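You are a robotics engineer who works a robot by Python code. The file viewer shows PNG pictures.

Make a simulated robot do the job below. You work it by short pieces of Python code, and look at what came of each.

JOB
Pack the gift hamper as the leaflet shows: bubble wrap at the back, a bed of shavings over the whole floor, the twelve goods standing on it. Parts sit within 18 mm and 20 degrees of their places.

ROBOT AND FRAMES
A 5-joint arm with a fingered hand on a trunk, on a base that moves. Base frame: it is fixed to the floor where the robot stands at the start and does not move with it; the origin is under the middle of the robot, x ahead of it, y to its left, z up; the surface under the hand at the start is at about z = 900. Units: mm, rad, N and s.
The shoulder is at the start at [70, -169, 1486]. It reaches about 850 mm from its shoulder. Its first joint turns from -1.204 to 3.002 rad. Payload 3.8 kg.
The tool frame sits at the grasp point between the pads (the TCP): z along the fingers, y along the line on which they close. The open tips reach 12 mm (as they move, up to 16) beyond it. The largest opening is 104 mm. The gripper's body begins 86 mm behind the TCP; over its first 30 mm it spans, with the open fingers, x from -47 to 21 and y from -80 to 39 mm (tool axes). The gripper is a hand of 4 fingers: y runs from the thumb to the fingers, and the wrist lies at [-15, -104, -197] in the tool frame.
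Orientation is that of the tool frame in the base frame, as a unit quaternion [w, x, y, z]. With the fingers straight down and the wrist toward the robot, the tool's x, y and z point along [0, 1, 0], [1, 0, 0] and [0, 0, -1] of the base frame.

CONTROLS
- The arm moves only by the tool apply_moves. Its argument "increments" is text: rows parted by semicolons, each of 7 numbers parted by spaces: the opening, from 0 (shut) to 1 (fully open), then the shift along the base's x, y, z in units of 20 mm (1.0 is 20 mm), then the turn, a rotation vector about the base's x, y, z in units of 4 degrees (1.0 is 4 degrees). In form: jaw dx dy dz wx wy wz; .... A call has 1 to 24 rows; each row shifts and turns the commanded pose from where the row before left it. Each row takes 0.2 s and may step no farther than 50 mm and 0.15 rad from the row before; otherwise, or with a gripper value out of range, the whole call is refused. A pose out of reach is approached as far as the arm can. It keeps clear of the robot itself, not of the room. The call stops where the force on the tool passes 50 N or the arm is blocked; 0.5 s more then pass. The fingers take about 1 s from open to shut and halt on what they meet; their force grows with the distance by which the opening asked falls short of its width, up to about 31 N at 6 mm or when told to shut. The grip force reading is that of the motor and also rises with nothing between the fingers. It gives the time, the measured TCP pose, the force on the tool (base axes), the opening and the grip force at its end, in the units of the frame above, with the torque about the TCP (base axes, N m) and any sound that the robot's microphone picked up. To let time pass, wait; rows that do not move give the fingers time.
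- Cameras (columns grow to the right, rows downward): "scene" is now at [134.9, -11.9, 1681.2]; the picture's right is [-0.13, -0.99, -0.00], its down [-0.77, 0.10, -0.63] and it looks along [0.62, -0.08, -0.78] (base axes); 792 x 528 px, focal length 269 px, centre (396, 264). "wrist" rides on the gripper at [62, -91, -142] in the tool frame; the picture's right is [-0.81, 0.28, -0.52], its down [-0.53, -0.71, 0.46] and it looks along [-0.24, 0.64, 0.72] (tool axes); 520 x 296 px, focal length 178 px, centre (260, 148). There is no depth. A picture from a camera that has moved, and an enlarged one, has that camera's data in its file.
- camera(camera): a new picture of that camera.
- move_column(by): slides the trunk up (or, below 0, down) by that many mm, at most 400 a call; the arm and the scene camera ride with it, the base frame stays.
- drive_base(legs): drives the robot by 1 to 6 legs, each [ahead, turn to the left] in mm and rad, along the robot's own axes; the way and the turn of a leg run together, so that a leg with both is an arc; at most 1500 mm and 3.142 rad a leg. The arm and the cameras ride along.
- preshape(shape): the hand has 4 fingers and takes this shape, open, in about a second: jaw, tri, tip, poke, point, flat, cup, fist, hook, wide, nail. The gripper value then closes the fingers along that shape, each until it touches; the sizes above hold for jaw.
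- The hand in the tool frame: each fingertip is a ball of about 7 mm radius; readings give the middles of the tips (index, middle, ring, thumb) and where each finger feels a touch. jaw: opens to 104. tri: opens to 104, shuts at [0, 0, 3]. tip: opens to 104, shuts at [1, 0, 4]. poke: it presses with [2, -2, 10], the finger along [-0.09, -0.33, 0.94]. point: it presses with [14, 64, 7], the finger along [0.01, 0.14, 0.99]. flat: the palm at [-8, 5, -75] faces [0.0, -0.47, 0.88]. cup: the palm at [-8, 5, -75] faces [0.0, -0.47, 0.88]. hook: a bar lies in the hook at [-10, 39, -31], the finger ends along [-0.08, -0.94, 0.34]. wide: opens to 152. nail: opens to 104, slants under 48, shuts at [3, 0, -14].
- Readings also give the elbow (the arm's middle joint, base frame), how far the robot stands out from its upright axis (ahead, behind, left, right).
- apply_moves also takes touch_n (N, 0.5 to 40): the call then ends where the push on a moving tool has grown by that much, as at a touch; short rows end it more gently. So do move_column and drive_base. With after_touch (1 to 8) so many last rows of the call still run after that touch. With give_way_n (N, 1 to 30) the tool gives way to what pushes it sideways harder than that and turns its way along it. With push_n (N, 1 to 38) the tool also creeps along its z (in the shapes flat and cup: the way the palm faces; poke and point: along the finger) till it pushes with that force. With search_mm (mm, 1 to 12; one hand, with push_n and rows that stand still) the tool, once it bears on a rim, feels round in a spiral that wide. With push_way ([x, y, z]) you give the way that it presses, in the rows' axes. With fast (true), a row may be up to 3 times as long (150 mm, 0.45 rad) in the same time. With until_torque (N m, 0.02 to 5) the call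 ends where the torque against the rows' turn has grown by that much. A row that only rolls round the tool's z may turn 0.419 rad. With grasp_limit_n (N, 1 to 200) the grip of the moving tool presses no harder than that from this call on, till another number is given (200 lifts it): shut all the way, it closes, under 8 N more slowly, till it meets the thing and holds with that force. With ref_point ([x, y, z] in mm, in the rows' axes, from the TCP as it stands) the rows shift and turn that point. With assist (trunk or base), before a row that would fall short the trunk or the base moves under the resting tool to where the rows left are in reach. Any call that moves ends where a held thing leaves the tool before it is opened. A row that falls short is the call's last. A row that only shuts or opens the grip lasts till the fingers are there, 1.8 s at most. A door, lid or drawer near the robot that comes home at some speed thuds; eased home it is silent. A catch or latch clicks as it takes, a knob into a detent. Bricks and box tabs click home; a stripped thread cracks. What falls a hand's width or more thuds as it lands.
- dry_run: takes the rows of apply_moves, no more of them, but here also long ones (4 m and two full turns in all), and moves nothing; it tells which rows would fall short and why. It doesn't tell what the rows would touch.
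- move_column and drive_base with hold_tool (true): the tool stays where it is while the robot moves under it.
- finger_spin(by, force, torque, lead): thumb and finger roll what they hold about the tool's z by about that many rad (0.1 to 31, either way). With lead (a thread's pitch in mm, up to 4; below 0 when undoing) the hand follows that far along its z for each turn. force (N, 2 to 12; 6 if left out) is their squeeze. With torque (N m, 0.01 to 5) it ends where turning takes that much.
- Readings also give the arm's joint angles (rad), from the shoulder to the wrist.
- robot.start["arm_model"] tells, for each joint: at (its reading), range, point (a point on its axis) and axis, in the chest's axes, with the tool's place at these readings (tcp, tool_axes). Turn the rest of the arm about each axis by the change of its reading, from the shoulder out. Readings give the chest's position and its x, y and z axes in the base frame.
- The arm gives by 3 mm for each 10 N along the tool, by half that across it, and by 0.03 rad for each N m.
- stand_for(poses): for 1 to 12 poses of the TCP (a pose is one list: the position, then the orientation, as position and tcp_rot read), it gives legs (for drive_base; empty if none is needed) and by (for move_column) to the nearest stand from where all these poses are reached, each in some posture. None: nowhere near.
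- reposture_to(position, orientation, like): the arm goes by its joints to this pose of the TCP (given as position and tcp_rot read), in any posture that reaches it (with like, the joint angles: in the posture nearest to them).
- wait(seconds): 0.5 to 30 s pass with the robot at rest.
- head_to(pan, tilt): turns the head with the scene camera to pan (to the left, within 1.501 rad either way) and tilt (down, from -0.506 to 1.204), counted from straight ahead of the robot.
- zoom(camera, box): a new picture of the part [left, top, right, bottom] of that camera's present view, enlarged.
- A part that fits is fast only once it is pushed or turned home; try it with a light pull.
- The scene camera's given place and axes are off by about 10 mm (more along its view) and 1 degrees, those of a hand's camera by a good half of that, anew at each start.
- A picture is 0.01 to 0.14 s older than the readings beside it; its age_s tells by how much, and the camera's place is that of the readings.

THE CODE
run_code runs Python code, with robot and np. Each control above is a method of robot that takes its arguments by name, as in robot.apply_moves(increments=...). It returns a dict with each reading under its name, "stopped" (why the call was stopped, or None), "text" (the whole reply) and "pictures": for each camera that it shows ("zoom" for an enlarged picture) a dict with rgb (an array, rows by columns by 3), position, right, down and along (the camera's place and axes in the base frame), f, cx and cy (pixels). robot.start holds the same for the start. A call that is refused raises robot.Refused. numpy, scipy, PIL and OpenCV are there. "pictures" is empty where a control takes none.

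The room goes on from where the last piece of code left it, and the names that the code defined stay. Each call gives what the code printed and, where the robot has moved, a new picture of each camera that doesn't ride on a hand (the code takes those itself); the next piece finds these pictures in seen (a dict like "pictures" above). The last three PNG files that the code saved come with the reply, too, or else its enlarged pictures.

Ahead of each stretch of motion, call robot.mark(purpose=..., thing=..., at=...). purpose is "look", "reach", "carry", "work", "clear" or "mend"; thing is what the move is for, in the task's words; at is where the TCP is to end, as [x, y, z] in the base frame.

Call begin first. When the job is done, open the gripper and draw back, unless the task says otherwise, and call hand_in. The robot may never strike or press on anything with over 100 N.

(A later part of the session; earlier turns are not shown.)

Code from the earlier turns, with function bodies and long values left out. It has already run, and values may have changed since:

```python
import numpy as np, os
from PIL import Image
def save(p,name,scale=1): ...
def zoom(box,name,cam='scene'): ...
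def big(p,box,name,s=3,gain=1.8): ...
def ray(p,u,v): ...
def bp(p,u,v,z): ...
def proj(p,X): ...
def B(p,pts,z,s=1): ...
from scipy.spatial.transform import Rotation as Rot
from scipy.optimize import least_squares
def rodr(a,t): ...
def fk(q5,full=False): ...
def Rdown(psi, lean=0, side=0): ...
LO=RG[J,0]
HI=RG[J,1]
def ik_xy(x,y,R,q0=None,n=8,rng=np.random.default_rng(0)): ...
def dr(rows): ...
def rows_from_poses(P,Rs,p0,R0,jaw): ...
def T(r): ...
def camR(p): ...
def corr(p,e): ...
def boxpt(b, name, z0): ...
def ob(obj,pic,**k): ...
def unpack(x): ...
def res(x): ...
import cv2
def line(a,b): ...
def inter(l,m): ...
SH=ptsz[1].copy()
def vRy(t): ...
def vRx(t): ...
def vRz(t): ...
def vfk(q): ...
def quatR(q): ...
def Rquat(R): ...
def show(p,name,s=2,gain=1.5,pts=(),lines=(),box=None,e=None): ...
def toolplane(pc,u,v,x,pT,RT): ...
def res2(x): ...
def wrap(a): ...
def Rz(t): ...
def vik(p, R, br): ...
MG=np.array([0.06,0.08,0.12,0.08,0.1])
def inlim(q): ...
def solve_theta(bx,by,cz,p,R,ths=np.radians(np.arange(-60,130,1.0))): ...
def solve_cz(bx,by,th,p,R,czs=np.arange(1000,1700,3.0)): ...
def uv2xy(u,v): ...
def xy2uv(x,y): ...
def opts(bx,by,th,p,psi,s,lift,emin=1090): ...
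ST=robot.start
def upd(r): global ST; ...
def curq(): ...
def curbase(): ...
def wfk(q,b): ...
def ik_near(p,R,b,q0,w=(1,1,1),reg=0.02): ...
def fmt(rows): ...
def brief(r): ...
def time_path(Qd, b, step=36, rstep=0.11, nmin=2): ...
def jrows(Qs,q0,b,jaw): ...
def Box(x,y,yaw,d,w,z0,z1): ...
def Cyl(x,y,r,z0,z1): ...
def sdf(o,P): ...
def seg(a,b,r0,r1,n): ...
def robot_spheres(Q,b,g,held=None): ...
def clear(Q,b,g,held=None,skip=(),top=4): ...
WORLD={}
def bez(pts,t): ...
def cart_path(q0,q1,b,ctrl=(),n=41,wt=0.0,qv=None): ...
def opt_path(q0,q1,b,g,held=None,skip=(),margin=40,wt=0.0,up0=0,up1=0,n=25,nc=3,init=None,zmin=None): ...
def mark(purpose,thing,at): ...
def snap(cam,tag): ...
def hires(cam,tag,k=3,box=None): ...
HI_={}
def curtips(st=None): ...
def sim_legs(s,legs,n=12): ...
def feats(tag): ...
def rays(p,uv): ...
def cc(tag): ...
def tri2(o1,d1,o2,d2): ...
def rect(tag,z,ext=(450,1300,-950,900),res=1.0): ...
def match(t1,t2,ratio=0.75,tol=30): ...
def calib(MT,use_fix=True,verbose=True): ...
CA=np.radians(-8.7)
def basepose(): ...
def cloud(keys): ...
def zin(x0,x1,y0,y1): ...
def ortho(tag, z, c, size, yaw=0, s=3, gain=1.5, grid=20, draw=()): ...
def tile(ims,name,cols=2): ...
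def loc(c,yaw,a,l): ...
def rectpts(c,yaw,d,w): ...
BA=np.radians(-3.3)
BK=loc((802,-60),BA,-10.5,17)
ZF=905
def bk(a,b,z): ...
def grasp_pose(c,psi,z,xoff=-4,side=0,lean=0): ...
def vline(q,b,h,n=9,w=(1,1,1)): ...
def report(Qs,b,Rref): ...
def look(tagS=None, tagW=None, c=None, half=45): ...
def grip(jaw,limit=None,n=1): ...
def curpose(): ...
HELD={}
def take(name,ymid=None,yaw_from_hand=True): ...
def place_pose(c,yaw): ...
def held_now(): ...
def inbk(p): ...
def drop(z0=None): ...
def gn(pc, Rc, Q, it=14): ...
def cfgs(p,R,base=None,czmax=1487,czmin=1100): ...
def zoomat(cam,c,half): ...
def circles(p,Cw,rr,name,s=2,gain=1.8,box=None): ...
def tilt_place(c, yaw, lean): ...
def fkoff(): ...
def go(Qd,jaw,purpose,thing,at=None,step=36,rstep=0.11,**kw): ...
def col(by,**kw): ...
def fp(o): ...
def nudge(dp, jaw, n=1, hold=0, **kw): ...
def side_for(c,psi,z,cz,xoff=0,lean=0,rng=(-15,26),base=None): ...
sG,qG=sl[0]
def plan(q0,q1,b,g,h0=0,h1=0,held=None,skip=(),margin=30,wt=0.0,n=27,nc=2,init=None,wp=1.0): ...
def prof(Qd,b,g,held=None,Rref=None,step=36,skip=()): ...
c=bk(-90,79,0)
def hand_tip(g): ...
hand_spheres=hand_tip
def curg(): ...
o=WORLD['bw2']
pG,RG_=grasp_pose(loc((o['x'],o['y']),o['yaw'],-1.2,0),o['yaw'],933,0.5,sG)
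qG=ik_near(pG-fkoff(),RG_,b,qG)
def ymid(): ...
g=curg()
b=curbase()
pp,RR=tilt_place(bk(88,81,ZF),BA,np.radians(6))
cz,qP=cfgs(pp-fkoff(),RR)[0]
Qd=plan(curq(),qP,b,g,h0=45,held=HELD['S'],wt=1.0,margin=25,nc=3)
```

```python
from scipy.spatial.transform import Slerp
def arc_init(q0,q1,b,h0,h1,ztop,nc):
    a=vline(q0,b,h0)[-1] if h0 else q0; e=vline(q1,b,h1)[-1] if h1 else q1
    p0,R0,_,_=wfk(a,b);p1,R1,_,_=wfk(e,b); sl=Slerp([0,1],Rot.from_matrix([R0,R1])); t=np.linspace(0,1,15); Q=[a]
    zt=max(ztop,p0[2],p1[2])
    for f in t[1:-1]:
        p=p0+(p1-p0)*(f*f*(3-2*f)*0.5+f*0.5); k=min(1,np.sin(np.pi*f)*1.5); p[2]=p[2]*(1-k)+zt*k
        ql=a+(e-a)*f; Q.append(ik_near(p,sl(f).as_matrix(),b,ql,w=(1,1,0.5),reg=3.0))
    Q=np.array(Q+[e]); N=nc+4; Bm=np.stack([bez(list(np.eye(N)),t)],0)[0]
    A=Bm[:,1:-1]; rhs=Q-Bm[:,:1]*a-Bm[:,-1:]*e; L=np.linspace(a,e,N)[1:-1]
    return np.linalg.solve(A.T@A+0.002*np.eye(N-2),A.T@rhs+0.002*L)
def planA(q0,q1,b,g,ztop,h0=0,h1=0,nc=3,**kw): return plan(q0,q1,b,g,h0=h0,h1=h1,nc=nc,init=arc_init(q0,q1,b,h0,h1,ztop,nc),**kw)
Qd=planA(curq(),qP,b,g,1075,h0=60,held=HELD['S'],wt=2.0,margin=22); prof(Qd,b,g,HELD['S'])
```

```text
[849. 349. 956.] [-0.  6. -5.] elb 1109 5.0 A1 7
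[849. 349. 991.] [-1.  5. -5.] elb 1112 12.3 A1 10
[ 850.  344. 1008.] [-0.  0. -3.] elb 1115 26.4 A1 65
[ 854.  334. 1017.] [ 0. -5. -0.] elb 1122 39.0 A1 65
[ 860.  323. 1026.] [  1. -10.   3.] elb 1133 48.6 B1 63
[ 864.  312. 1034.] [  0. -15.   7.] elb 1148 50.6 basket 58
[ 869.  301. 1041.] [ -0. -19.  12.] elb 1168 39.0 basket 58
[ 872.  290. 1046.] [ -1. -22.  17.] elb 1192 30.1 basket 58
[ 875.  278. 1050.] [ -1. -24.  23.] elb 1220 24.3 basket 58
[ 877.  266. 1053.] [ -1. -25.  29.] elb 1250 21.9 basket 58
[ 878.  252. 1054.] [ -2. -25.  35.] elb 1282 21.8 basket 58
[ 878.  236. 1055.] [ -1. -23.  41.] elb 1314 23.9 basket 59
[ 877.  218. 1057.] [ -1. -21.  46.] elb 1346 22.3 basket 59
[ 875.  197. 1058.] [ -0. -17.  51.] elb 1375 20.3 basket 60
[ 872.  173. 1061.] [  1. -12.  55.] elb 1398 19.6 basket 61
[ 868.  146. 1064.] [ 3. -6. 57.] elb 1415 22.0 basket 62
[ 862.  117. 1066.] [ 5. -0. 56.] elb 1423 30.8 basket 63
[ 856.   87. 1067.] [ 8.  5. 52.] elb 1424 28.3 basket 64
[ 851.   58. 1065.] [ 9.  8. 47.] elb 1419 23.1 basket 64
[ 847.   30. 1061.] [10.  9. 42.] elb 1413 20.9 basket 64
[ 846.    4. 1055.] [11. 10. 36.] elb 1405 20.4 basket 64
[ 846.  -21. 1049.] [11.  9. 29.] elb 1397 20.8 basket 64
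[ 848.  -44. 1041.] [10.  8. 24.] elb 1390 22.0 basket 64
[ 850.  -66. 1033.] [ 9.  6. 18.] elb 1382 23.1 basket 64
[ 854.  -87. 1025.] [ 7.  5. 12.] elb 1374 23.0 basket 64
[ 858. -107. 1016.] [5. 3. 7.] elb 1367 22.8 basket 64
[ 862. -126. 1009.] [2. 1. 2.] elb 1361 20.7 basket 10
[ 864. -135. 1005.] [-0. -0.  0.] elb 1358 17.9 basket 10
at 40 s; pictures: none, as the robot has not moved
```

```python
def plan(q0,q1,b,g,h0=0,h1=0,held=None,skip=(),margin=30,wt=0.0,n=27,nc=3,init=None,wp=1.0,wr=14):
    L0=vline(q0,b,h0) if h0 else q0[None]; L1=(vline(q1,b,h1) if h1 else q1[None])[::-1]
    a,e=L0[-1],L1[0]; t=np.linspace(0,1,n)
    t0=(L0[-1]-L0[-2])/(h0/8) if h0 else None; t1=(L1[0]-L1[1])/(h1/8) if h1 else None
    u0=wfk(q0,b)[1].T@[0,0,1.];u1=wfk(q1,b)[1].T@[0,0,1.]; U=u0[None]*(1-t[:,None])+u1[None]*t[:,None]
    lin=np.linspace(a,e,n); C_,r_=robot_spheres(lin,b,g,held)
    obs=[o for k,o in WORLD.items() if k not in skip and (sdf(o,C_)-r_).min()<200] or [WORLD['counter']]
    H=hand_spheres(g); H=H if held is None else np.concatenate([H,held]); rad=np.r_[H[:,3],np.linspace(67,62,3),np.linspace(62,50,6)]
    S=Rz(b[3])@SH+b[:3]; ta=np.linspace(0.5,1,3)[None,:,None]; tb=np.linspace(0,1,6)[None,:,None]
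    def dist(P,R,E,W):
        C=np.concatenate([P[:,None]+H[:,:3]@np.swapaxes(R,1,2),S*(1-ta)+E[:,None]*ta,E[:,None]*(1-tb)+W[:,None]*tb],1)
        return np.stack([(sdf(o,C)-rad).min(1) for o in obs],1)
    d0=dist(*wfk(a[None],b))[0];d1=dist(*wfk(e[None],b))[0]
    need=np.minimum(margin,np.minimum(d0[None]+t[:,None]*120,d1[None]+(1-t[:,None])*120)-1)
    L=np.linspace(a,e,nc+4)
    def ctrl(x):
        c=x[:5*(nc+2)].reshape(-1,5).copy()
        if h0: c[0]=a+t0*np.exp(x[-2])*12
        if h1: c[-1]=e+t1*np.exp(x[-1])*12
        return [a,*c,e]
    def f(x):
        Q=bez(ctrl(x),t); P,R,E,W=wfk(Q,b); dP=np.diff(P,axis=0)
        r=[dP.ravel()/30*wp,np.diff(Q,axis=0).ravel()*4,np.diff(P,2,axis=0).ravel()/5*wp,np.diff(P,3,axis=0).ravel()/3*wp,np.maximum(need-dist(P,R,E,W),0).ravel()/3,np.diff(R,axis=0).ravel()*wr*0.7,
           np.maximum(LO+MG*0.6-Q,0).ravel()*60,np.maximum(Q-HI+MG*0.6,0).ravel()*60,wt*np.einsum('nij,nj->ni',R,U)[:,:2].ravel(),x[-2:]*0.5,(x[:-2]-L[1:-1].ravel())*0.01]
        return np.concatenate(r)
    s=least_squares(f,np.r_[(L[1:-1] if init is None else init).ravel(),0,0],max_nfev=40); plan.cost=s.cost
    return np.concatenate([L0[:-1],bez(ctrl(s.x),np.linspace(0,1,81)),L1[1:]])
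bU=b.copy(); bU[2]=1486
Qd=planA(curq(),qP,bU,g,1075,h0=20,held=HELD['S'],wt=0.5,margin=24); prof(Qd,bU,g,HELD['S']); print(plan.cost)
Qd2=planA(curq(),qP,b,g,1075,h0=55,held=HELD['S'],wt=0.5,margin=24); prof(Qd2,b,g,HELD['S']); print(plan.cost)
```

```text
[ 849.  349. 1018.] [-0.  6. -5.] elb 1171 31.1 A1 65
[ 853.  321. 1039.] [-1.  0. -4.] elb 1180 50.5 A1 65
[ 859.  289. 1051.] [-1. -5. -4.] elb 1197 36.6 basket 58
[ 866.  256. 1059.] [-1. -8. -4.] elb 1222 22.9 basket 58
[ 873.  222. 1064.] [ -1. -10.  -4.] elb 1253 23.7 basket 58
[ 880.  188. 1065.] [ -1. -12.  -4.] elb 1286 26.0 basket 59
[ 887.  154. 1064.] [ -0. -12.  -4.] elb 1320 25.9 basket 60
[ 893.  120. 1061.] [ -0. -11.  -3.] elb 1352 24.8 basket 61
[ 898.   85. 1059.] [  0. -10.  -3.] elb 1379 23.6 basket 63
[ 900.   50. 1057.] [ 1. -8. -2.] elb 1401 22.8 basket 63
[ 899.   15. 1056.] [ 1. -5. -1.] elb 1415 31.6 basket 64
[ 896.  -19. 1056.] [ 1. -3. -0.] elb 1424 30.6 basket 64
[ 889.  -54. 1058.] [ 1. -2.  0.] elb 1427 30.9 basket 64
[ 880.  -87. 1061.] [ 1. -1.  0.] elb 1426 33.5 basket 64
[ 869. -120. 1065.] [ 0. -0.  0.] elb 1422 39.4 basket 64
[ 864. -135. 1068.] [ 0. -0. -0.] elb 1421 47.3 basket 64
11.790156076651112
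[849. 349. 956.] [-0.  6. -5.] elb 1109 5.0 A1 7
[849. 349. 991.] [-1.  5. -5.] elb 1112 12.6 A1 10
[ 858.  333. 1020.] [-2.  0. -4.] elb 1120 27.7 A1 69
[ 872.  307. 1039.] [-2. -6. -4.] elb 1135 48.7 basket 70
[ 886.  277. 1051.] [ -3. -11.  -4.] elb 1157 26.8 basket 58
[ 900.  246. 1060.] [ -3. -14.  -4.] elb 1186 20.6 basket 58
[ 913.  214. 1065.] [ -3. -17.  -4.] elb 1220 24.2 basket 58
[ 926.  181. 1066.] [ -3. -18.  -3.] elb 1258 25.5 basket 60
[ 938.  148. 1065.] [ -2. -18.  -2.] elb 1295 24.8 basket 61
[ 948.  114. 1064.] [ -1. -17.  -1.] elb 1329 23.7 basket 62
[ 956.   80. 1063.] [ -1. -15.   0.] elb 1358 23.3 basket 63
[ 960.   45. 1062.] [ -0. -12.   1.] elb 1382 23.0 basket 58
[ 959.   11. 1063.] [ 0. -8.  2.] elb 1398 23.6 basket 58
[ 953.  -21. 1064.] [ 1. -4.  2.] elb 1409 25.4 basket 58
[ 941.  -54. 1066.] [ 2. -0.  2.] elb 1413 29.0 basket 58
[ 923.  -84. 1065.] [2. 4. 1.] elb 1411 32.8 basket 70
[ 900. -110. 1061.] [3. 6. 0.] elb 1405 26.9 basket 64
[ 877. -130. 1044.] [ 4.  6. -1.] elb 1391 20.0 basket 64
[ 865. -135. 1016.] [ 2.  2. -1.] elb 1368 20.5 basket 10
[ 864. -135. 1005.] [-0. -0.  0.] elb 1358 17.9 basket 10
27.147943783157757
at 40 s; pictures: none, as the robot has not moved
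```

```python
mark('carry','bubble wrap',pp)
col(1486-curbase()[2]); b=curbase()
cz,qP=cfgs(pp-fkoff(),RR)[0]
Qd=planA(curq(),qP,b,g,1075,h0=20,held=HELD['S'],wt=0.5,margin=24); print(clear(Qd,b,g,HELD['S'],top=2))
go(Qd,0,'carry','bubble wrap',pp)
def edges(o=None):
    # wire frame of the held thing, in the base frame
    p,R=curpose(); Ro=R@HELD['Ro']; c=p+R@HELD['ct']; o=HELD['o']; return wire(o,c,Ro,HELD['h'])
def wire(o,c=None,Ro=None,h=None):
    if c is None: c=np.array([o['x'],o['y'],o['z0']]);Ro=Rz(o['yaw']);h=o['z1']-o['z0']
    if o['t']=='c': ring=np.array([(o['r']*np.cos(a),o['r']*np.sin(a)) for a in np.linspace(0,2*np.pi,25)])
    else: ring=np.array([(a*o['d']/2,l*o['w']/2) for a,l in ((1,1),(1,-1),(-1,-1),(-1,1),(1,1))])
    top=ring*[0,1] if o['t']=='p' else ring
    L=[np.c_[ring,0*ring[:,0]],np.c_[top,0*ring[:,0]+h]]
    if o['t']!='c': L+=[np.array([[*ring[i],0],[*top[i],h]]) for i in range(4)]
    return [c+l@Ro.T for l in L]
def drawl(p,lines,gain=1.4,s=1.0):
    pc=cc(p); im=np.ascontiguousarray(np.clip(p['rgb']*float(gain),0,255).astype(np.uint8))
    if s!=1: im=cv2.resize(im,None,fx=s,fy=s,interpolation=cv2.INTER_AREA if s<1 else cv2.INTER_CUBIC)
    for L in lines:
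        L=np.array(L)
        if (((L-pc['position'])@pc['along'])>15).all(): cv2.polylines(im,[((proj(pc,L)*s-.5)*16).clip(-1e6,1e6).astype(np.int32)],False,(0,255,0),1,cv2.LINE_AA,4)
    return im
def look(c=None,half=44,names=()):
    c=np.array(ST['position'])-[0,0,15] if c is None else c
    z=zoomat('scene',c,half); w=hires('wrist','w',3,box=(60,0,400,296)); HI_['s']=z
    L=(edges() if HELD else [])+[l for n in names for l in wire(WORLD[n])]
    A=drawl(z,L,1.5); Bm=drawl(w,L,1.2,792/1040)
    im=np.zeros((max(A.shape[0],Bm.shape[0]),1584,3),np.uint8); im[:A.shape[0],:792]=A; im[:Bm.shape[0],792:792+Bm.shape[1]]=Bm; Image.fromarray(im).save('look.png')
    if HELD: c,yaw,t=held_now(); print('held at',inbk(c),c[2],'yaw',np.degrees(wrap(yaw-BA)),'tilt',t)
look(names=['bw1'])
```

```text
col 62.6 stopped None pos [849.0, 348.2, 995.8] F [0.1, -0.4, -0.3] gap 68.5 9.1 cz 1484.8 [('touch', [[0.2, 36.4, 3.7], None, None, [0.7, -35.6, 2.7]])]
[(23.3, 'basket', 59, 63), (27.2, 'A1', 0, 65)]
go 16 rows; stopped None pos [ 864.8 -133.4 1066.3] err [ 0.11 -0.73 -0.59] rot err [-0.01 -0.26  0.37] F [0.2, -0.8, -0.3] gap 68.5 10.2 cz 1486.0 [('touch', [[-0.2, 35.7, 4.1], None, None, [0.8, -36.0, 2.7]])]
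held at [87.44 80.87] 1037.202127410967 yaw 0.36745224794136516 tilt 6.263621030321488
at 45 s; pictures: scene, look.png
```

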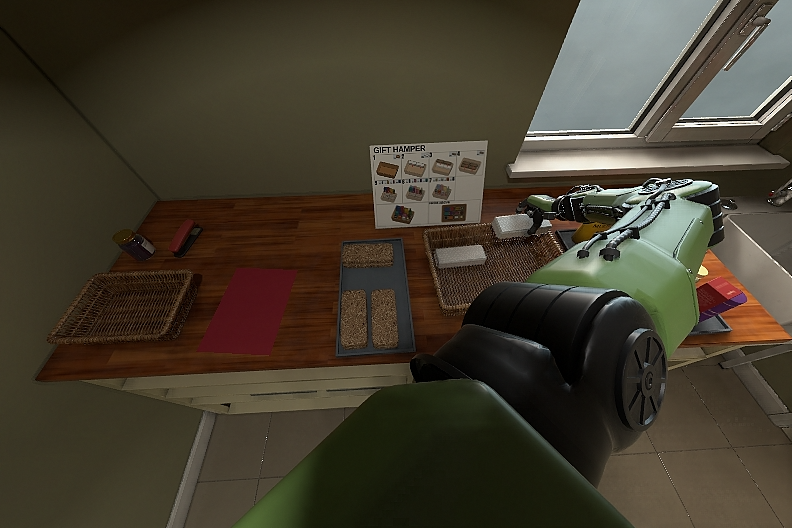

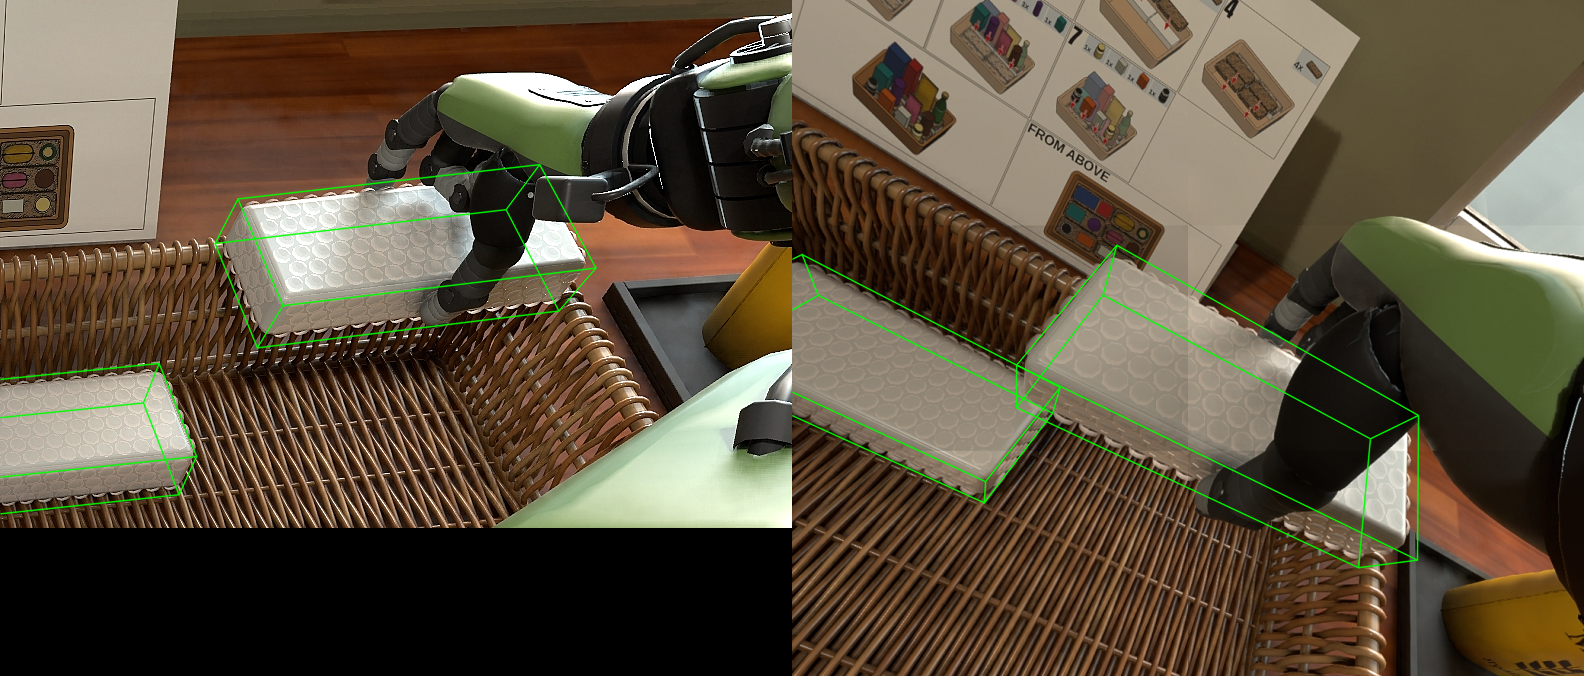

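```python
print(pp)
r=col(pp[2]-ST['position'][2]-0.5); print(r['torque'])
look(names=['bw1'])
```

```text
[ 864.84 -133.94  937.77]
col -129.0 stopped None pos [864.9, -132.4, 938.5] F [0.7, 0.7, 1.9] gap 68.1 9.8 cz 1359.6 [('touch', [[0.2, 35.6, 4.5], None, None, [0.5, -35.8, 2.8]])]
[0.0, 0.05, -0.01]
held at [86.52 80.92] 909.4047655581456 yaw 0.37647899128985807 tilt 6.27020065366379
at 47 s; pictures: scene, look.png
```

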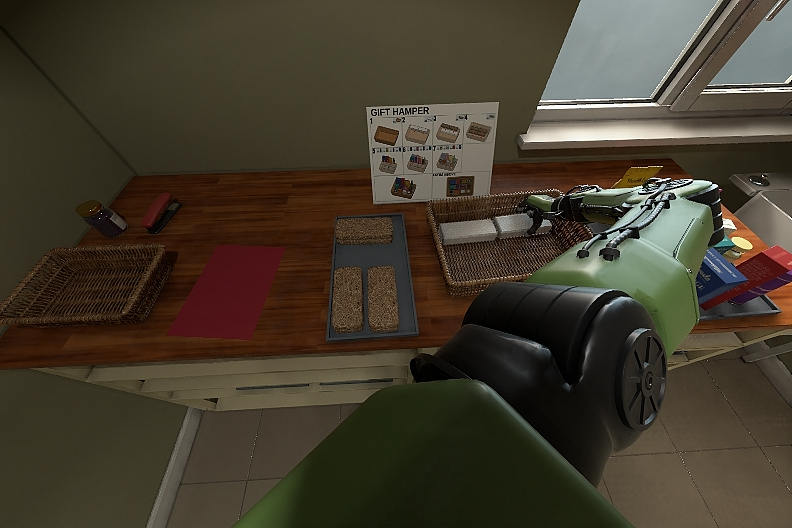

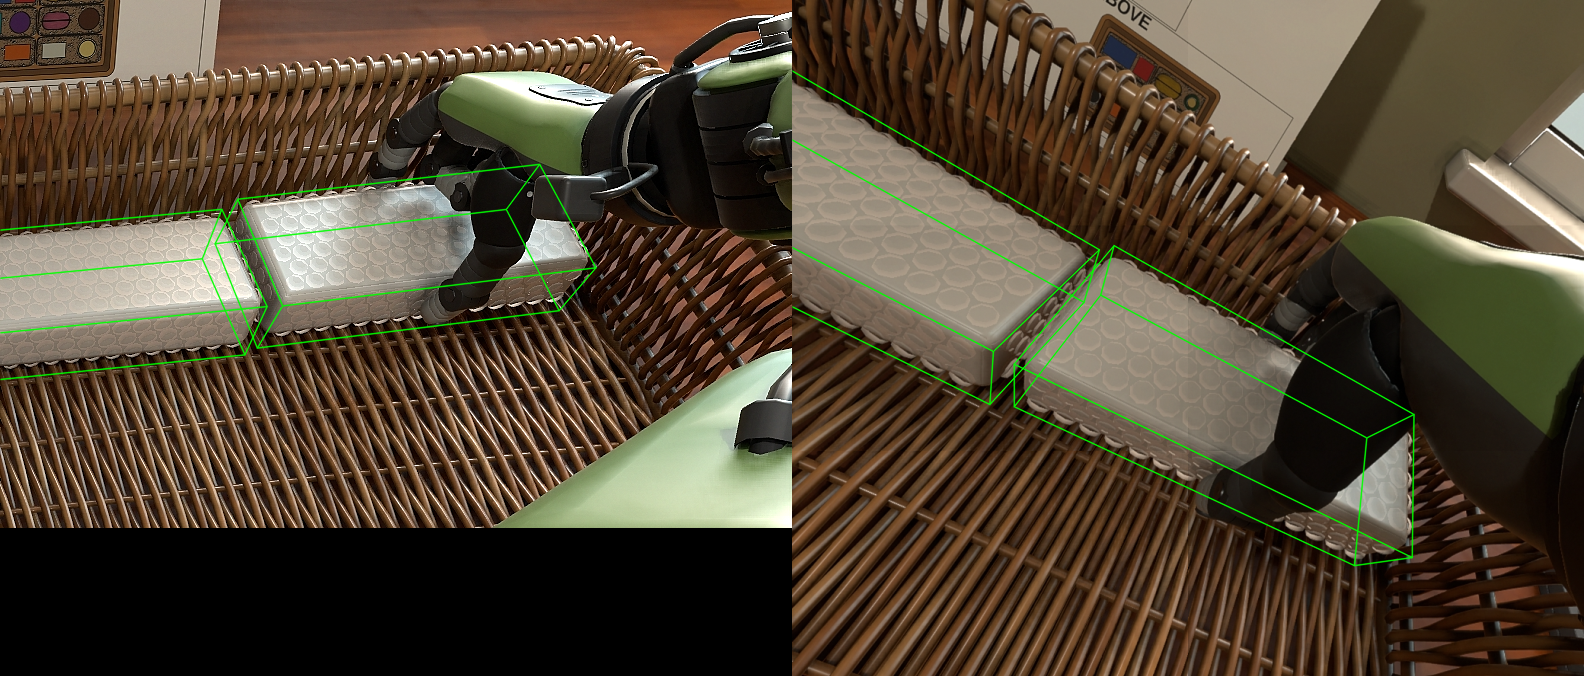

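```python
def release(jaw,thing,z0=None,up=None,shift=None):
    p=np.array(ST['position']); mark('clear',thing,p+[0,0,up if up else 1486-curbase()[2]]); drop(z0)
    if shift is None: r=upd(robot.apply_moves(increments=fmt([[jaw,0,0,0,0,0,0]]))); print('open',r['fingertips'],r.get('touch'),r['force'],[(k,r[k]) for k in r if 'sound' in k])
    else: nudge(shift,jaw,1,1)
    if up!=0: col(up if up else 1486-curbase()[2])
release(0.76,'bubble wrap',ZF)
HI_['t']=zoomat('scene',[900,350,940],44)
tile([ortho('t',947,(WORLD['A1']['x'],WORLD['A1']['y']),(140,240),CA,s=3.2,draw=[fp(WORLD['A1'])])],'a.png',1)
HI_['t']=zoomat('scene',bk(0,60,940),50)
tile([ortho('t',942,bk(0,50,0),(220,460),BA,s=3,draw=[fp(WORLD['bw1']),fp(WORLD['bw2'])]),ortho('t',995,bk(0,50,0),(220,460),BA,s=3,draw=[rectpts(BK,BA,312,440),rectpts(BK,BA,282,410)])],'b.png',1)
```

```text
set bw2 [86.52 80.92] 909.4047655581456 0.3764789912898648 tilt 6.27020065366379
open [[0.0, 45.3, 4.1], [-9.1, -3.6, -53.6], [-24.7, -5.8, -60.4], [1.4, -47.1, 2.7]] [[1.0, 52.1, 6.6], None, None, None] [-0.7, -0.3, -0.1] []
col 126.3 stopped None pos [864.9, -132.5, 1062.0] F [-0.3, 1.2, 0.4] gap 79.8 0.1 cz 1482.7 []
at 50 s; pictures: scene, a.png, b.png
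```

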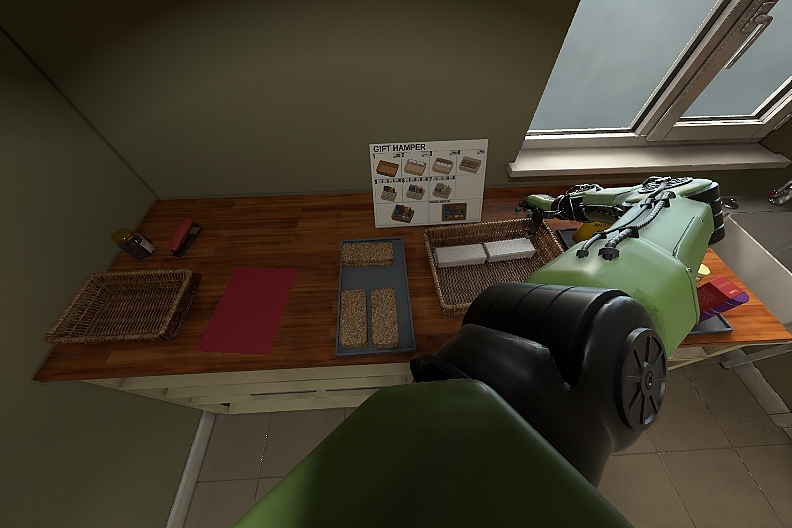

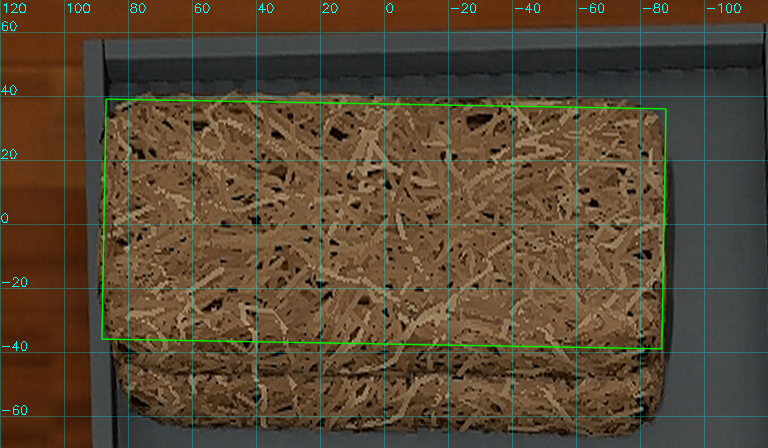

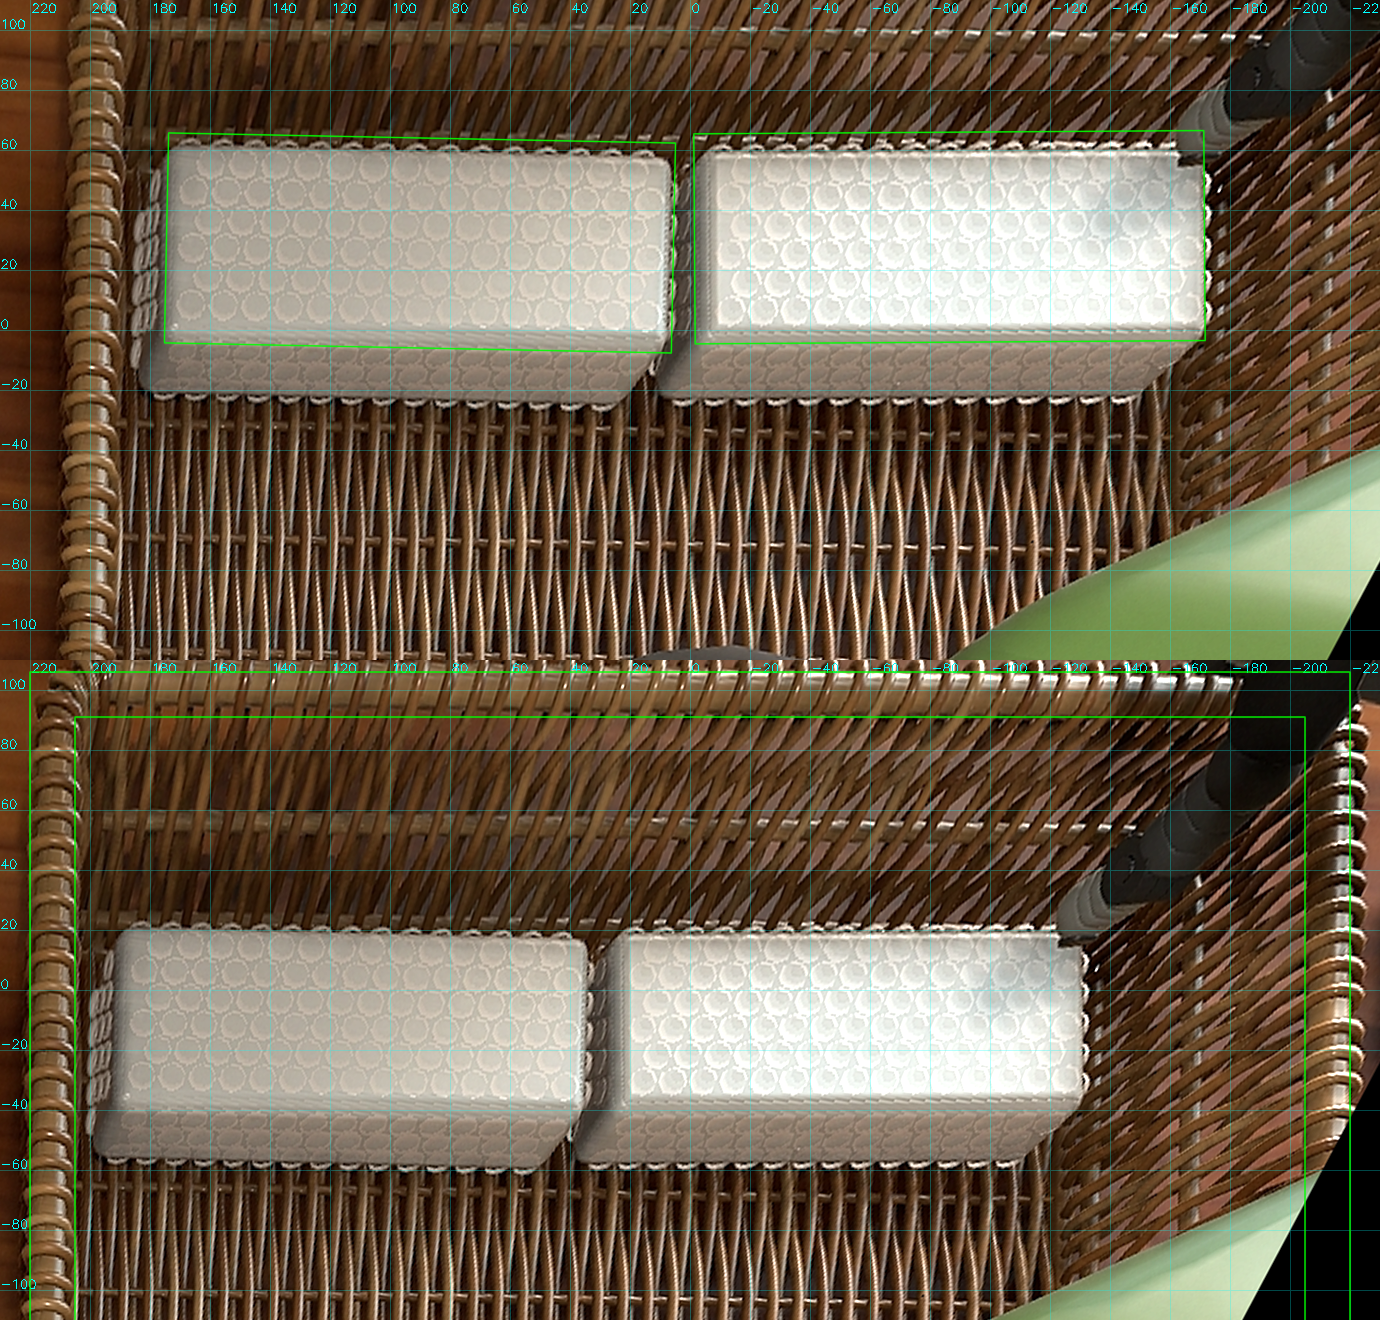

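```python
def ortho0(tag,z,c,size,yaw,s=2):
    p=cc(tag); a=(size[0]/2-(np.arange(int(size[0]*s))+.5)/s); l=(size[1]/2-(np.arange(int(size[1]*s))+.5)/s)
    A,L=np.meshgrid(a,l,indexing='ij'); cs,sn=np.cos(yaw),np.sin(yaw)
    Pw=np.stack([c[0]+cs*A-sn*L,c[1]+sn*A+cs*L,0*A+z],-1); uv=proj(p,Pw)-0.5
    return cv2.cvtColor(cv2.remap(p['rgb'],uv[...,0].astype(np.float32),uv[...,1].astype(np.float32),cv2.INTER_CUBIC),cv2.COLOR_RGB2GRAY).astype(np.float32)
def shift_at(t0,t1,z,c,size,yaw,m=5,s=3):
    A=ortho0(t0,z,c,size,yaw,s); Bm=ortho0(t1,z,c,(size[0]+2*m,size[1]+2*m),yaw,s)
    A=cv2.GaussianBlur(A,(0,0),1.5);Bm=cv2.GaussianBlur(Bm,(0,0),1.5)
    R=cv2.matchTemplate(Bm,A,cv2.TM_CCOEFF_NORMED); i,j=np.unravel_index(R.argmax(),R.shape); return np.array([m-i/s,m-j/s,R.max()])
HI_['t']=hires('scene','t',4,box=(330,190,600,322))
for nm,z,c,sz in (('back rim L',995,bk(-60,147,0),(30,80)),('back rim R',995,bk(60,147,0),(30,80)),('floor L',904,bk(-60,0,0),(60,60)),('floor R',904,bk(70,20,0),(50,60)),('pad A',947,(WORLD['A1']['x'],WORLD['A1']['y']+40),(40,50)),('pad C',947,(WORLD['C1']['x'],WORLD['C1']['y']),(80,50))):
    print(nm,shift_at('HS4','t',z,c,sz,BA))
o=WORLD['A1']; c=loc((o['x'],o['y']),CA,1.5,0); o.update(x=c[0],y=c[1]); WORLD['A2'].update(x=c[0],y=c[1])
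b=curbase(); sl=side_for(c,o['yaw'],940,b[2],xoff=0.5); print(sl)
```

```text
back rim L [ 5.   -1.33  0.56]
back rim R [ 5.   -1.33  0.85]
floor L [5.   0.67 0.17]
floor R [5.   0.67 0.82]
pad A [1.67 0.   0.72]
pad C [0.33 0.   0.29]
[(np.float64(0.14473563064157002), array([ 0.37,  0.31,  1.08, -0.86,  0.73]))]
at 50 s; pictures: 271_zoom.png, 272_zoom.png
```

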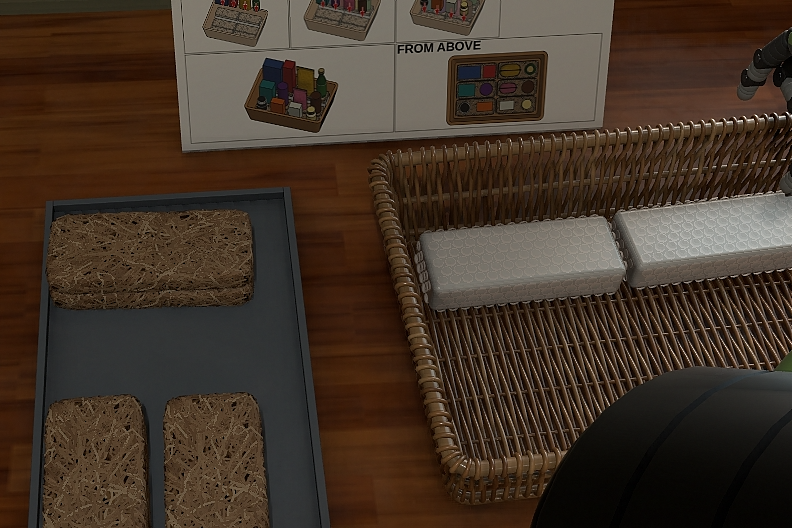

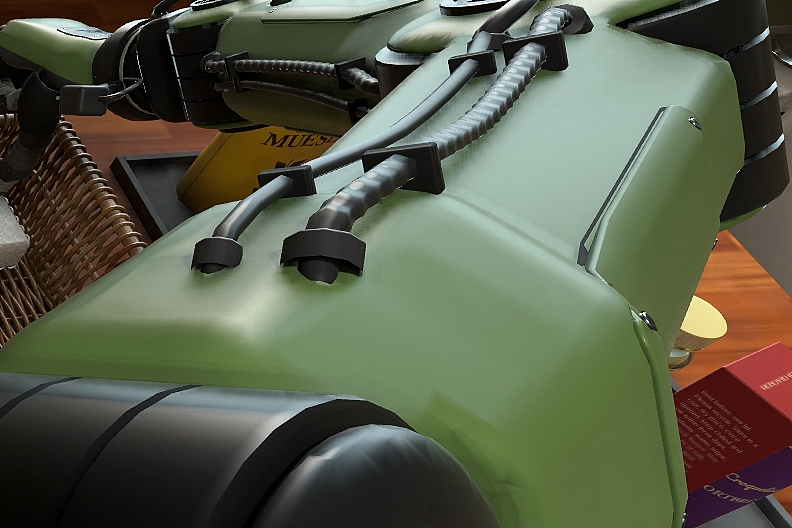

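```python
for nm,z,c,sz in (('back rim L',995,bk(-40,147,0),(30,60)),('back rim R',995,bk(90,147,0),(30,80)),('floor L',904,bk(-20,0,0),(60,40)),('floor R',904,bk(100,20,0),(40,60)),('leaflet',900,(1075,150),(40,80))):
    print(nm,shift_at('HS4','t',z,c,sz,BA,m=12))
tile([ortho(t,995,BK,(340,470),BA,s=1.65,grid=50,draw=[rectpts(BK,BA,312,440),rectpts(BK,BA,282,410)]) for t in ('HS1','t')],'a.png')
```

```text
back rim L [ 6.67 -1.33  0.67]
back rim R [ 5.33 -1.33  0.95]
floor L [7.   1.   0.48]
floor R [4.67 0.67 0.76]
leaflet [12.  11.   0.4]
at 50 s; pictures: a.png
```

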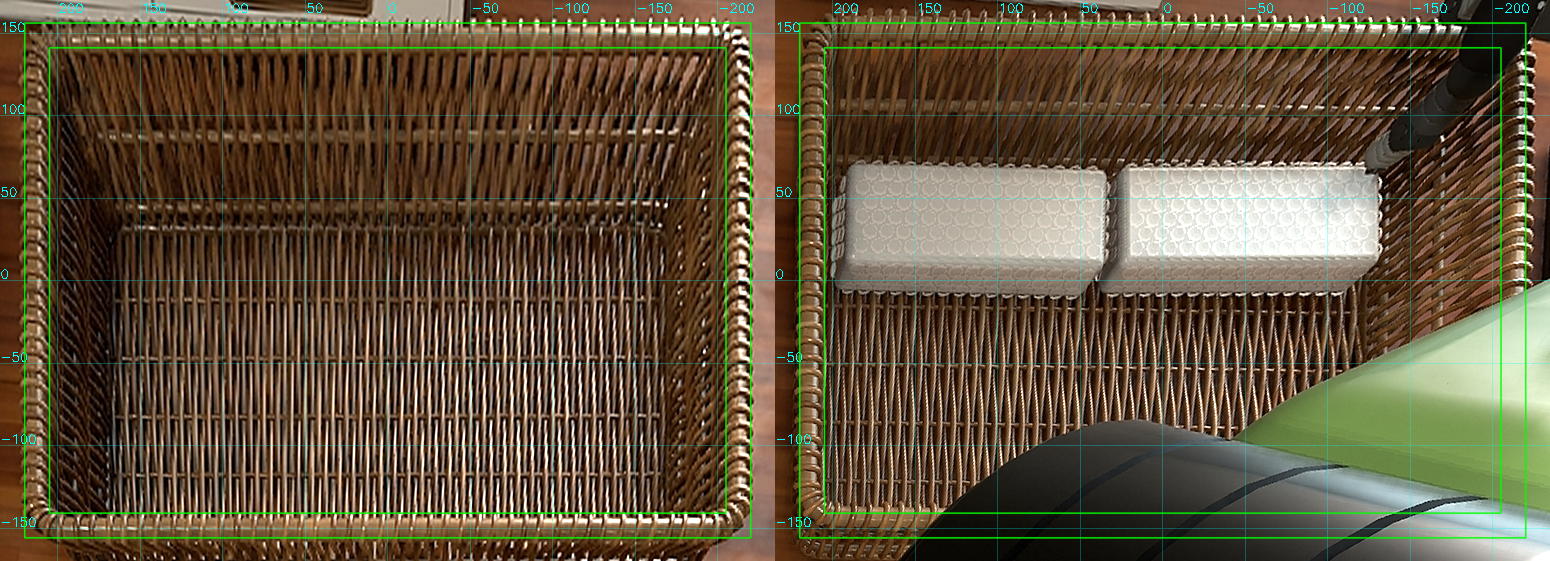

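```python
BK=loc(BK,BA,5,0.5); BA=np.radians(-4.1); FW=np.r_[loc((0,0),BA,1,0),0]; LF=np.r_[loc((0,0),BA,0,1),0]
_sdf0=sdf
def sdf(o,P):
    if o['t']!='k': return _sdf0(o,P)
    dx=P[...,0]-o['x'];dy=P[...,1]-o['y'];dz=np.abs(P[...,2]-(o['z0']+o['z1'])/2)-(o['z1']-o['z0'])/2
    c,s=np.cos(o['yaw']),np.sin(o['yaw']); a=c*dx+s*dy; b_=-s*dx+c*dy
    f=np.clip((P[...,2]-o['z0'])/(o['z1']-o['z0']),0,1)
    ins=np.maximum(np.abs(a)-(o['d']/2+10*f),np.abs(b_)-(o['w']/2+10*f)); t=7.5+4.5*f
    e=np.stack([np.abs(ins-t)-t,dz],-1); return np.linalg.norm(np.maximum(e,0),axis=-1)+np.minimum(e.max(-1),0)
WORLD['basket']=dict(Box(BK[0],BK[1],BA,245,374,ZF,1000),t='k')
print([inbk((WORLD[k]['x'],WORLD[k]['y'])) for k in ('bw1','bw2')])
def col(by,**kw):
    r=upd(robot.move_column(by=float(by*1.02 if by<0 else min(by*1.02,ST['trunk travel left (down, up)'][1])),**kw)); print('col %.1f'%by,'stopped',r['stopped'],'pos',r['position'],'F',r['force'],'gap',r['finger_gap'],r['finger_force'],'cz',curbase()[2],[(k,r[k]) for k in r if k=='touch' or 'sound' in k]); return r
sG,qG=sl[0]; o=WORLD['A1']; pG,RG_=grasp_pose((o['x'],o['y']),o['yaw'],940,0.5,sG); b=curbase(); qG=ik_near(pG-fkoff(),RG_,b,qG)
for lean in (10,15):
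  for a in (-91,91):
    p_,R_=grasp_pose(bk(a,79,0),BA,966,0.5,sG,np.radians(lean)); print(lean,a,[(round(c),q) for c,q in cfgs(p_,R_,czmax=1600)])
Qd=planA(curq(),qG,b,92,1070,h1=40,margin=35); prof(Qd,b,92)
```

```text
[array([-90.52,  72.74]), array([85.95, 77.12])]
10 -91 [(1408, array([-0.71,  1.34,  1.47, -0.23,  1.84]))]
10 91 [(1387, array([-0.7 ,  1.31,  0.81,  0.42,  1.8 ]))]
15 -91 [(1452, array([-0.5 ,  1.07,  1.34, -0.18,  1.5 ]))]
15 91 [(1407, array([-0.56,  1.2 ,  0.74,  0.44,  1.64]))]
[ 874. -113. 1061.] [-2. -6.  6.] elb 1418 57.3 basket 10
[ 888.  -81. 1058.] [-2. -8.  6.] elb 1419 55.4 basket 10
[ 899.  -48. 1056.] [ -2. -10.   6.] elb 1415 54.9 basket 10
[ 909.  -14. 1056.] [ -2. -12.   5.] elb 1406 55.4 basket 10
[ 916.   20. 1057.] [ -3. -15.   4.] elb 1391 58.0 basket 10
[ 922.   54. 1059.] [ -3. -17.   3.] elb 1368 62.2 basket 10
[ 925.   89. 1061.] [ -3. -19.   1.] elb 1340 60.0 basket 33
[ 928.  124. 1063.] [ -3. -20.   0.] elb 1309 38.2 basket 33
[ 930.  159. 1062.] [ -3. -20.  -1.] elb 1277 34.1 basket 33
[ 932.  194. 1059.] [ -3. -19.  -1.] elb 1248 33.6 basket 33
[ 934.  228. 1052.] [ -3. -18.  -2.] elb 1222 46.5 basket 33
[ 937.  262. 1042.] [ -2. -15.  -1.] elb 1204 72.0 A1 33
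[ 939.  294. 1028.] [ -2. -11.  -1.] elb 1192 61.5 A1 33
[ 941.  325. 1012.] [-1. -7. -1.] elb 1187 49.9 A1 33
[944. 353. 991.] [-1. -1. -1.] elb 1190 35.5 A1 33
[944. 357. 958.] [-0. -0. -0.] elb 1191 9.8 A1 33
[944. 357. 942.] [-0.  0. -0.] elb 1191 4.4 A1 35
at 50 s; pictures: none, as the robot has not moved
```

```python
go(Qd,0.86,'reach','shavings',pG); print(pG,ST['fingertips']); look(names=['A1'])
```

```text
go 17 rows; stopped None pos [943.8 358.1 941.6] err [-0.49  0.84 -0.35] rot err [ 0.1  -0.2   0.08] F [0.1, 0.5, -1.0] gap 89.9 0.0 cz 1483.3 []
[944.48 358.75 940.  ] [[-0.2, 51.8, 4.2], [-9.6, -4.4, -47.7], [-25.6, -6.8, -55.7], [-0.1, -53.5, 3.3]]
at 54 s; pictures: scene, look.png
```

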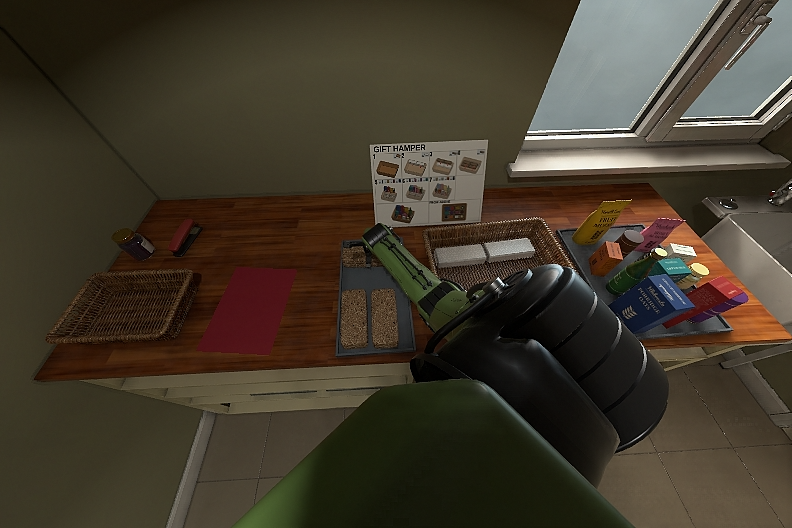

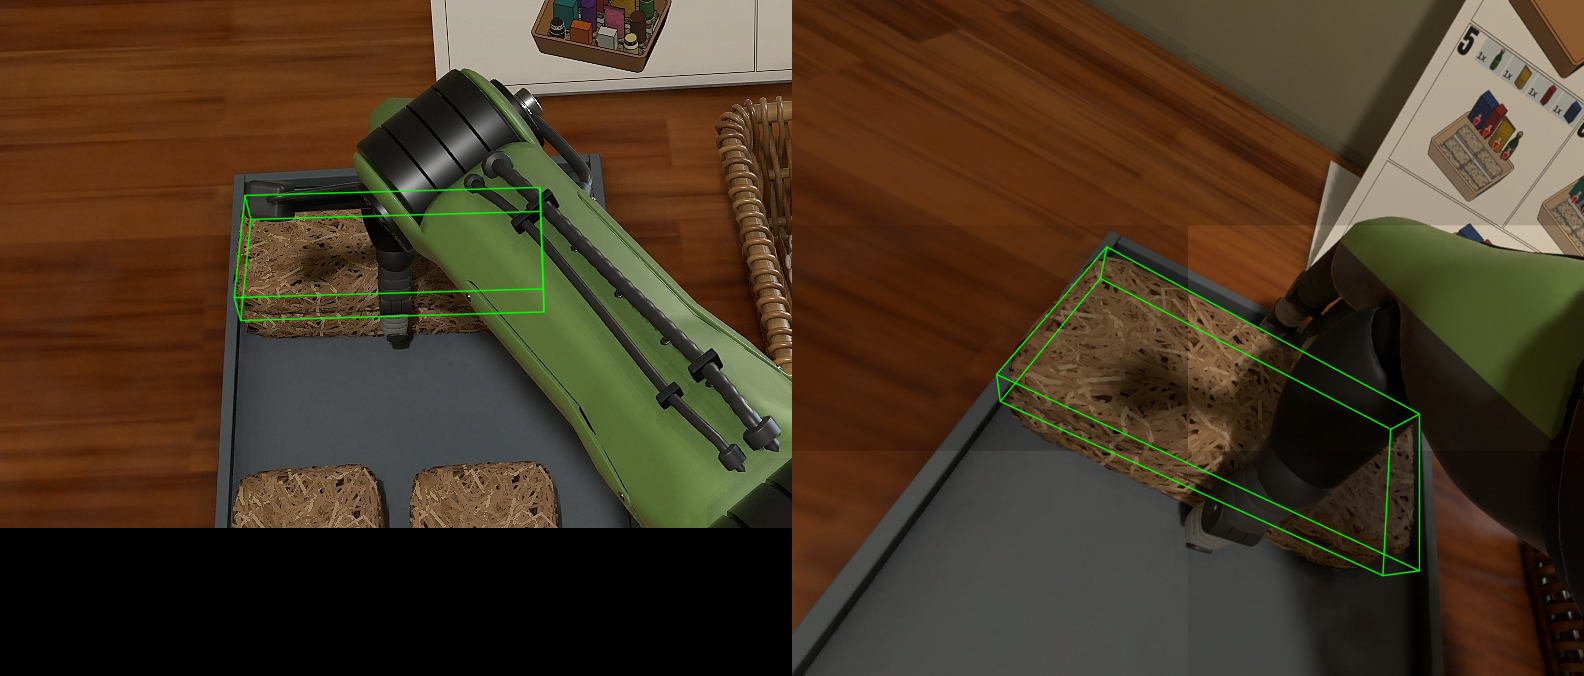

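```python
r=grip(0,8); take('A1',ymid()); g=curg(); b=curbase(); print(g)
for k in ('bw1','bw2'): WORLD[k].update(z0=ZF,z1=ZF+38)
def place_opts(c,yaw,leans,g):
    for lean in leans:
        pp,RR=tilt_place(c,yaw,np.radians(lean))
        for cz,q in cfgs(pp,RR,czmax=1600):
            bP=curbase(); bP[2]=cz
            print(lean,round(cz),q,pp,clear(q,bP,g,HELD['S'],top=3,skip=('counter',)),'open:',clear(q,bP,(g[0]+3,g[1]+3),top=2))
place_opts(bk(90,79,ZF+38),BA,(10,15,18),g)
```

```text
{'stopped': None, 'time_s': 55.7, 'position': [944.2, 357.6, 941.6], 'tcp_rot': [-0.045, 0.762, 0.643, 0.057], 'force': [-1.0, 0.2, -0.9], 'finger_gap': 71.1, 'finger_force': 7.6, 'joint angles': [0.36, 0.316, 0.0, 1.086, 0.0, -0.859, 0.73], 'robot x, y, heading': [251.1, 367.1, 0.534], 'chest position': [249.1, 365.8, 1483.3]}
   mean force : [-0.07, -0.05, -0.12]
   touch : [[0.1, 39.5, 4.3], None, None, [0.5, -34.7, 2.1]]
   joints allow a turn about the tool's z of : [0.0, 0.0]
[[-0.2, 42.9, 4.7], [-9.5, -4.5, -52.2], [-24.7, -6.9, -61.6], [0.8, -41.0, 2.7]]
held A1 bottom centre in tool [-0.75  2.32 16.68]
(42.9, 41.0)
10 1392 [-0.69  1.29  0.8   0.43  1.78] [ 863.96 -138.89  965.44] [(0.5, 'bw2', 0, 59), (6.5, 'basket', 0, 10), (9.2, 'bw1', 0, 63)] open: [(3.6, 'basket', 0, 10), (9.9, 'bw2', 0, 33)]
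15 1419 [-0.54  1.17  0.72  0.46  1.61] [ 861.89 -138.74  968.12] [(0.7, 'bw2', 0, 59), (9.3, 'bw1', 0, 63), (9.8, 'basket', 0, 10)] open: [(7.0, 'basket', 0, 10), (10.0, 'bw2', 0, 33)]
18 1435 [-0.45  1.1   0.64  0.5   1.5 ] [ 860.54 -138.64  969.63] [(0.8, 'bw2', 0, 63), (9.3, 'bw1', 0, 63), (12.1, 'basket', 0, 10)] open: [(9.3, 'basket', 0, 10), (10.0, 'bw2', 0, 33)]
at 56 s; pictures: scene
```

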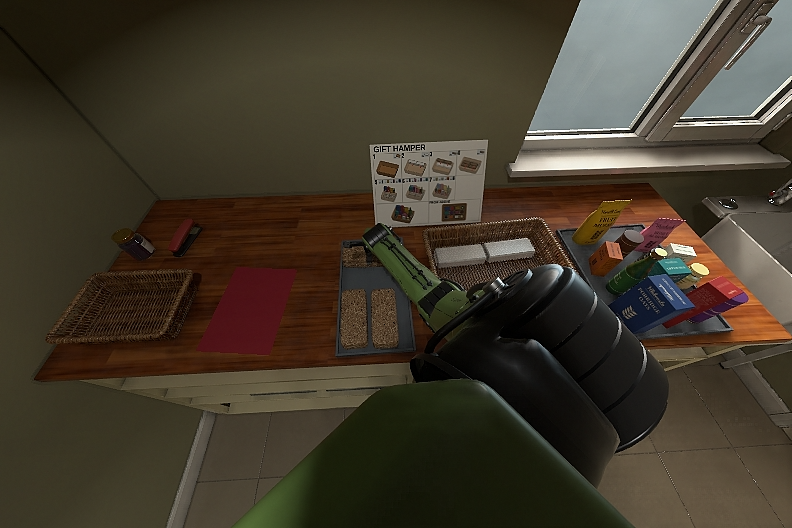

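```python
pp,RR=tilt_place(bk(90,79,ZF+38),BA,np.radians(10)); cz,qP=cfgs(pp-fkoff(),RR)[0]
Qd=planA(curq(),qP,b,g,1065,h0=25,held=HELD['S'],wt=0.5,margin=24); prof(Qd,b,g,HELD['S'])
if clear(Qd[12:],b,g,HELD['S'],top=1)[0][0]>15:
    go(Qd,0,'carry','shavings',pp); look(names=['bw2'])
```

```text
[944. 359. 965.] [ 1. 10. -6.] elb 1191 5.9 A2 63
[943. 344. 995.] [-0.  7. -6.] elb 1189 29.1 A2 63
[ 941.  316. 1016.] [-1.  2. -6.] elb 1189 54.2 A2 63
[ 940.  285. 1033.] [-2. -2. -6.] elb 1196 35.8 basket 58
[ 938.  252. 1044.] [-3. -5. -6.] elb 1208 21.7 basket 58
[ 936.  218. 1051.] [-3. -8. -6.] elb 1227 23.4 basket 58
[ 935.  183. 1054.] [-3. -9. -6.] elb 1250 27.0 basket 59
[ 933.  148. 1055.] [ -2. -10.  -6.] elb 1277 27.2 basket 61
[ 930.  113. 1053.] [ -2. -10.  -5.] elb 1306 25.6 basket 62
[ 926.   78. 1051.] [-1. -9. -4.] elb 1332 24.1 basket 63
[ 921.   44. 1049.] [-1. -7. -3.] elb 1356 23.0 basket 63
[ 915.    9. 1048.] [-0. -5. -2.] elb 1375 32.1 basket 63
[ 906.  -25. 1047.] [ 0. -3. -1.] elb 1387 34.1 basket 71
[ 896.  -58. 1048.] [ 0. -2. -0.] elb 1393 37.6 basket 71
[ 884.  -91. 1050.] [ 0. -1.  0.] elb 1395 38.8 basket 64
[ 870. -123. 1053.] [ 0. -0.  0.] elb 1392 40.9 basket 64
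[ 863. -137. 1054.] [ 0.  0. -0.] elb 1390 39.8 basket 58
go 17 rows; stopped None pos [ 864.  -138.3 1055.3] err [ 0.73 -1.18  1.06] rot err [-0.29 -0.   -0.1 ] F [0.6, 0.7, -0.4] gap 70.6 7.3 cz 1485.8 [('touch', [[-0.3, 39.4, 4.0], None, None, [0.1, -34.4, 3.2]])]
held at [89.5  78.44] 1039.3627898688833 yaw -0.053189571627949336 tilt 10.026778409446697
at 60 s; pictures: scene, look.png
```

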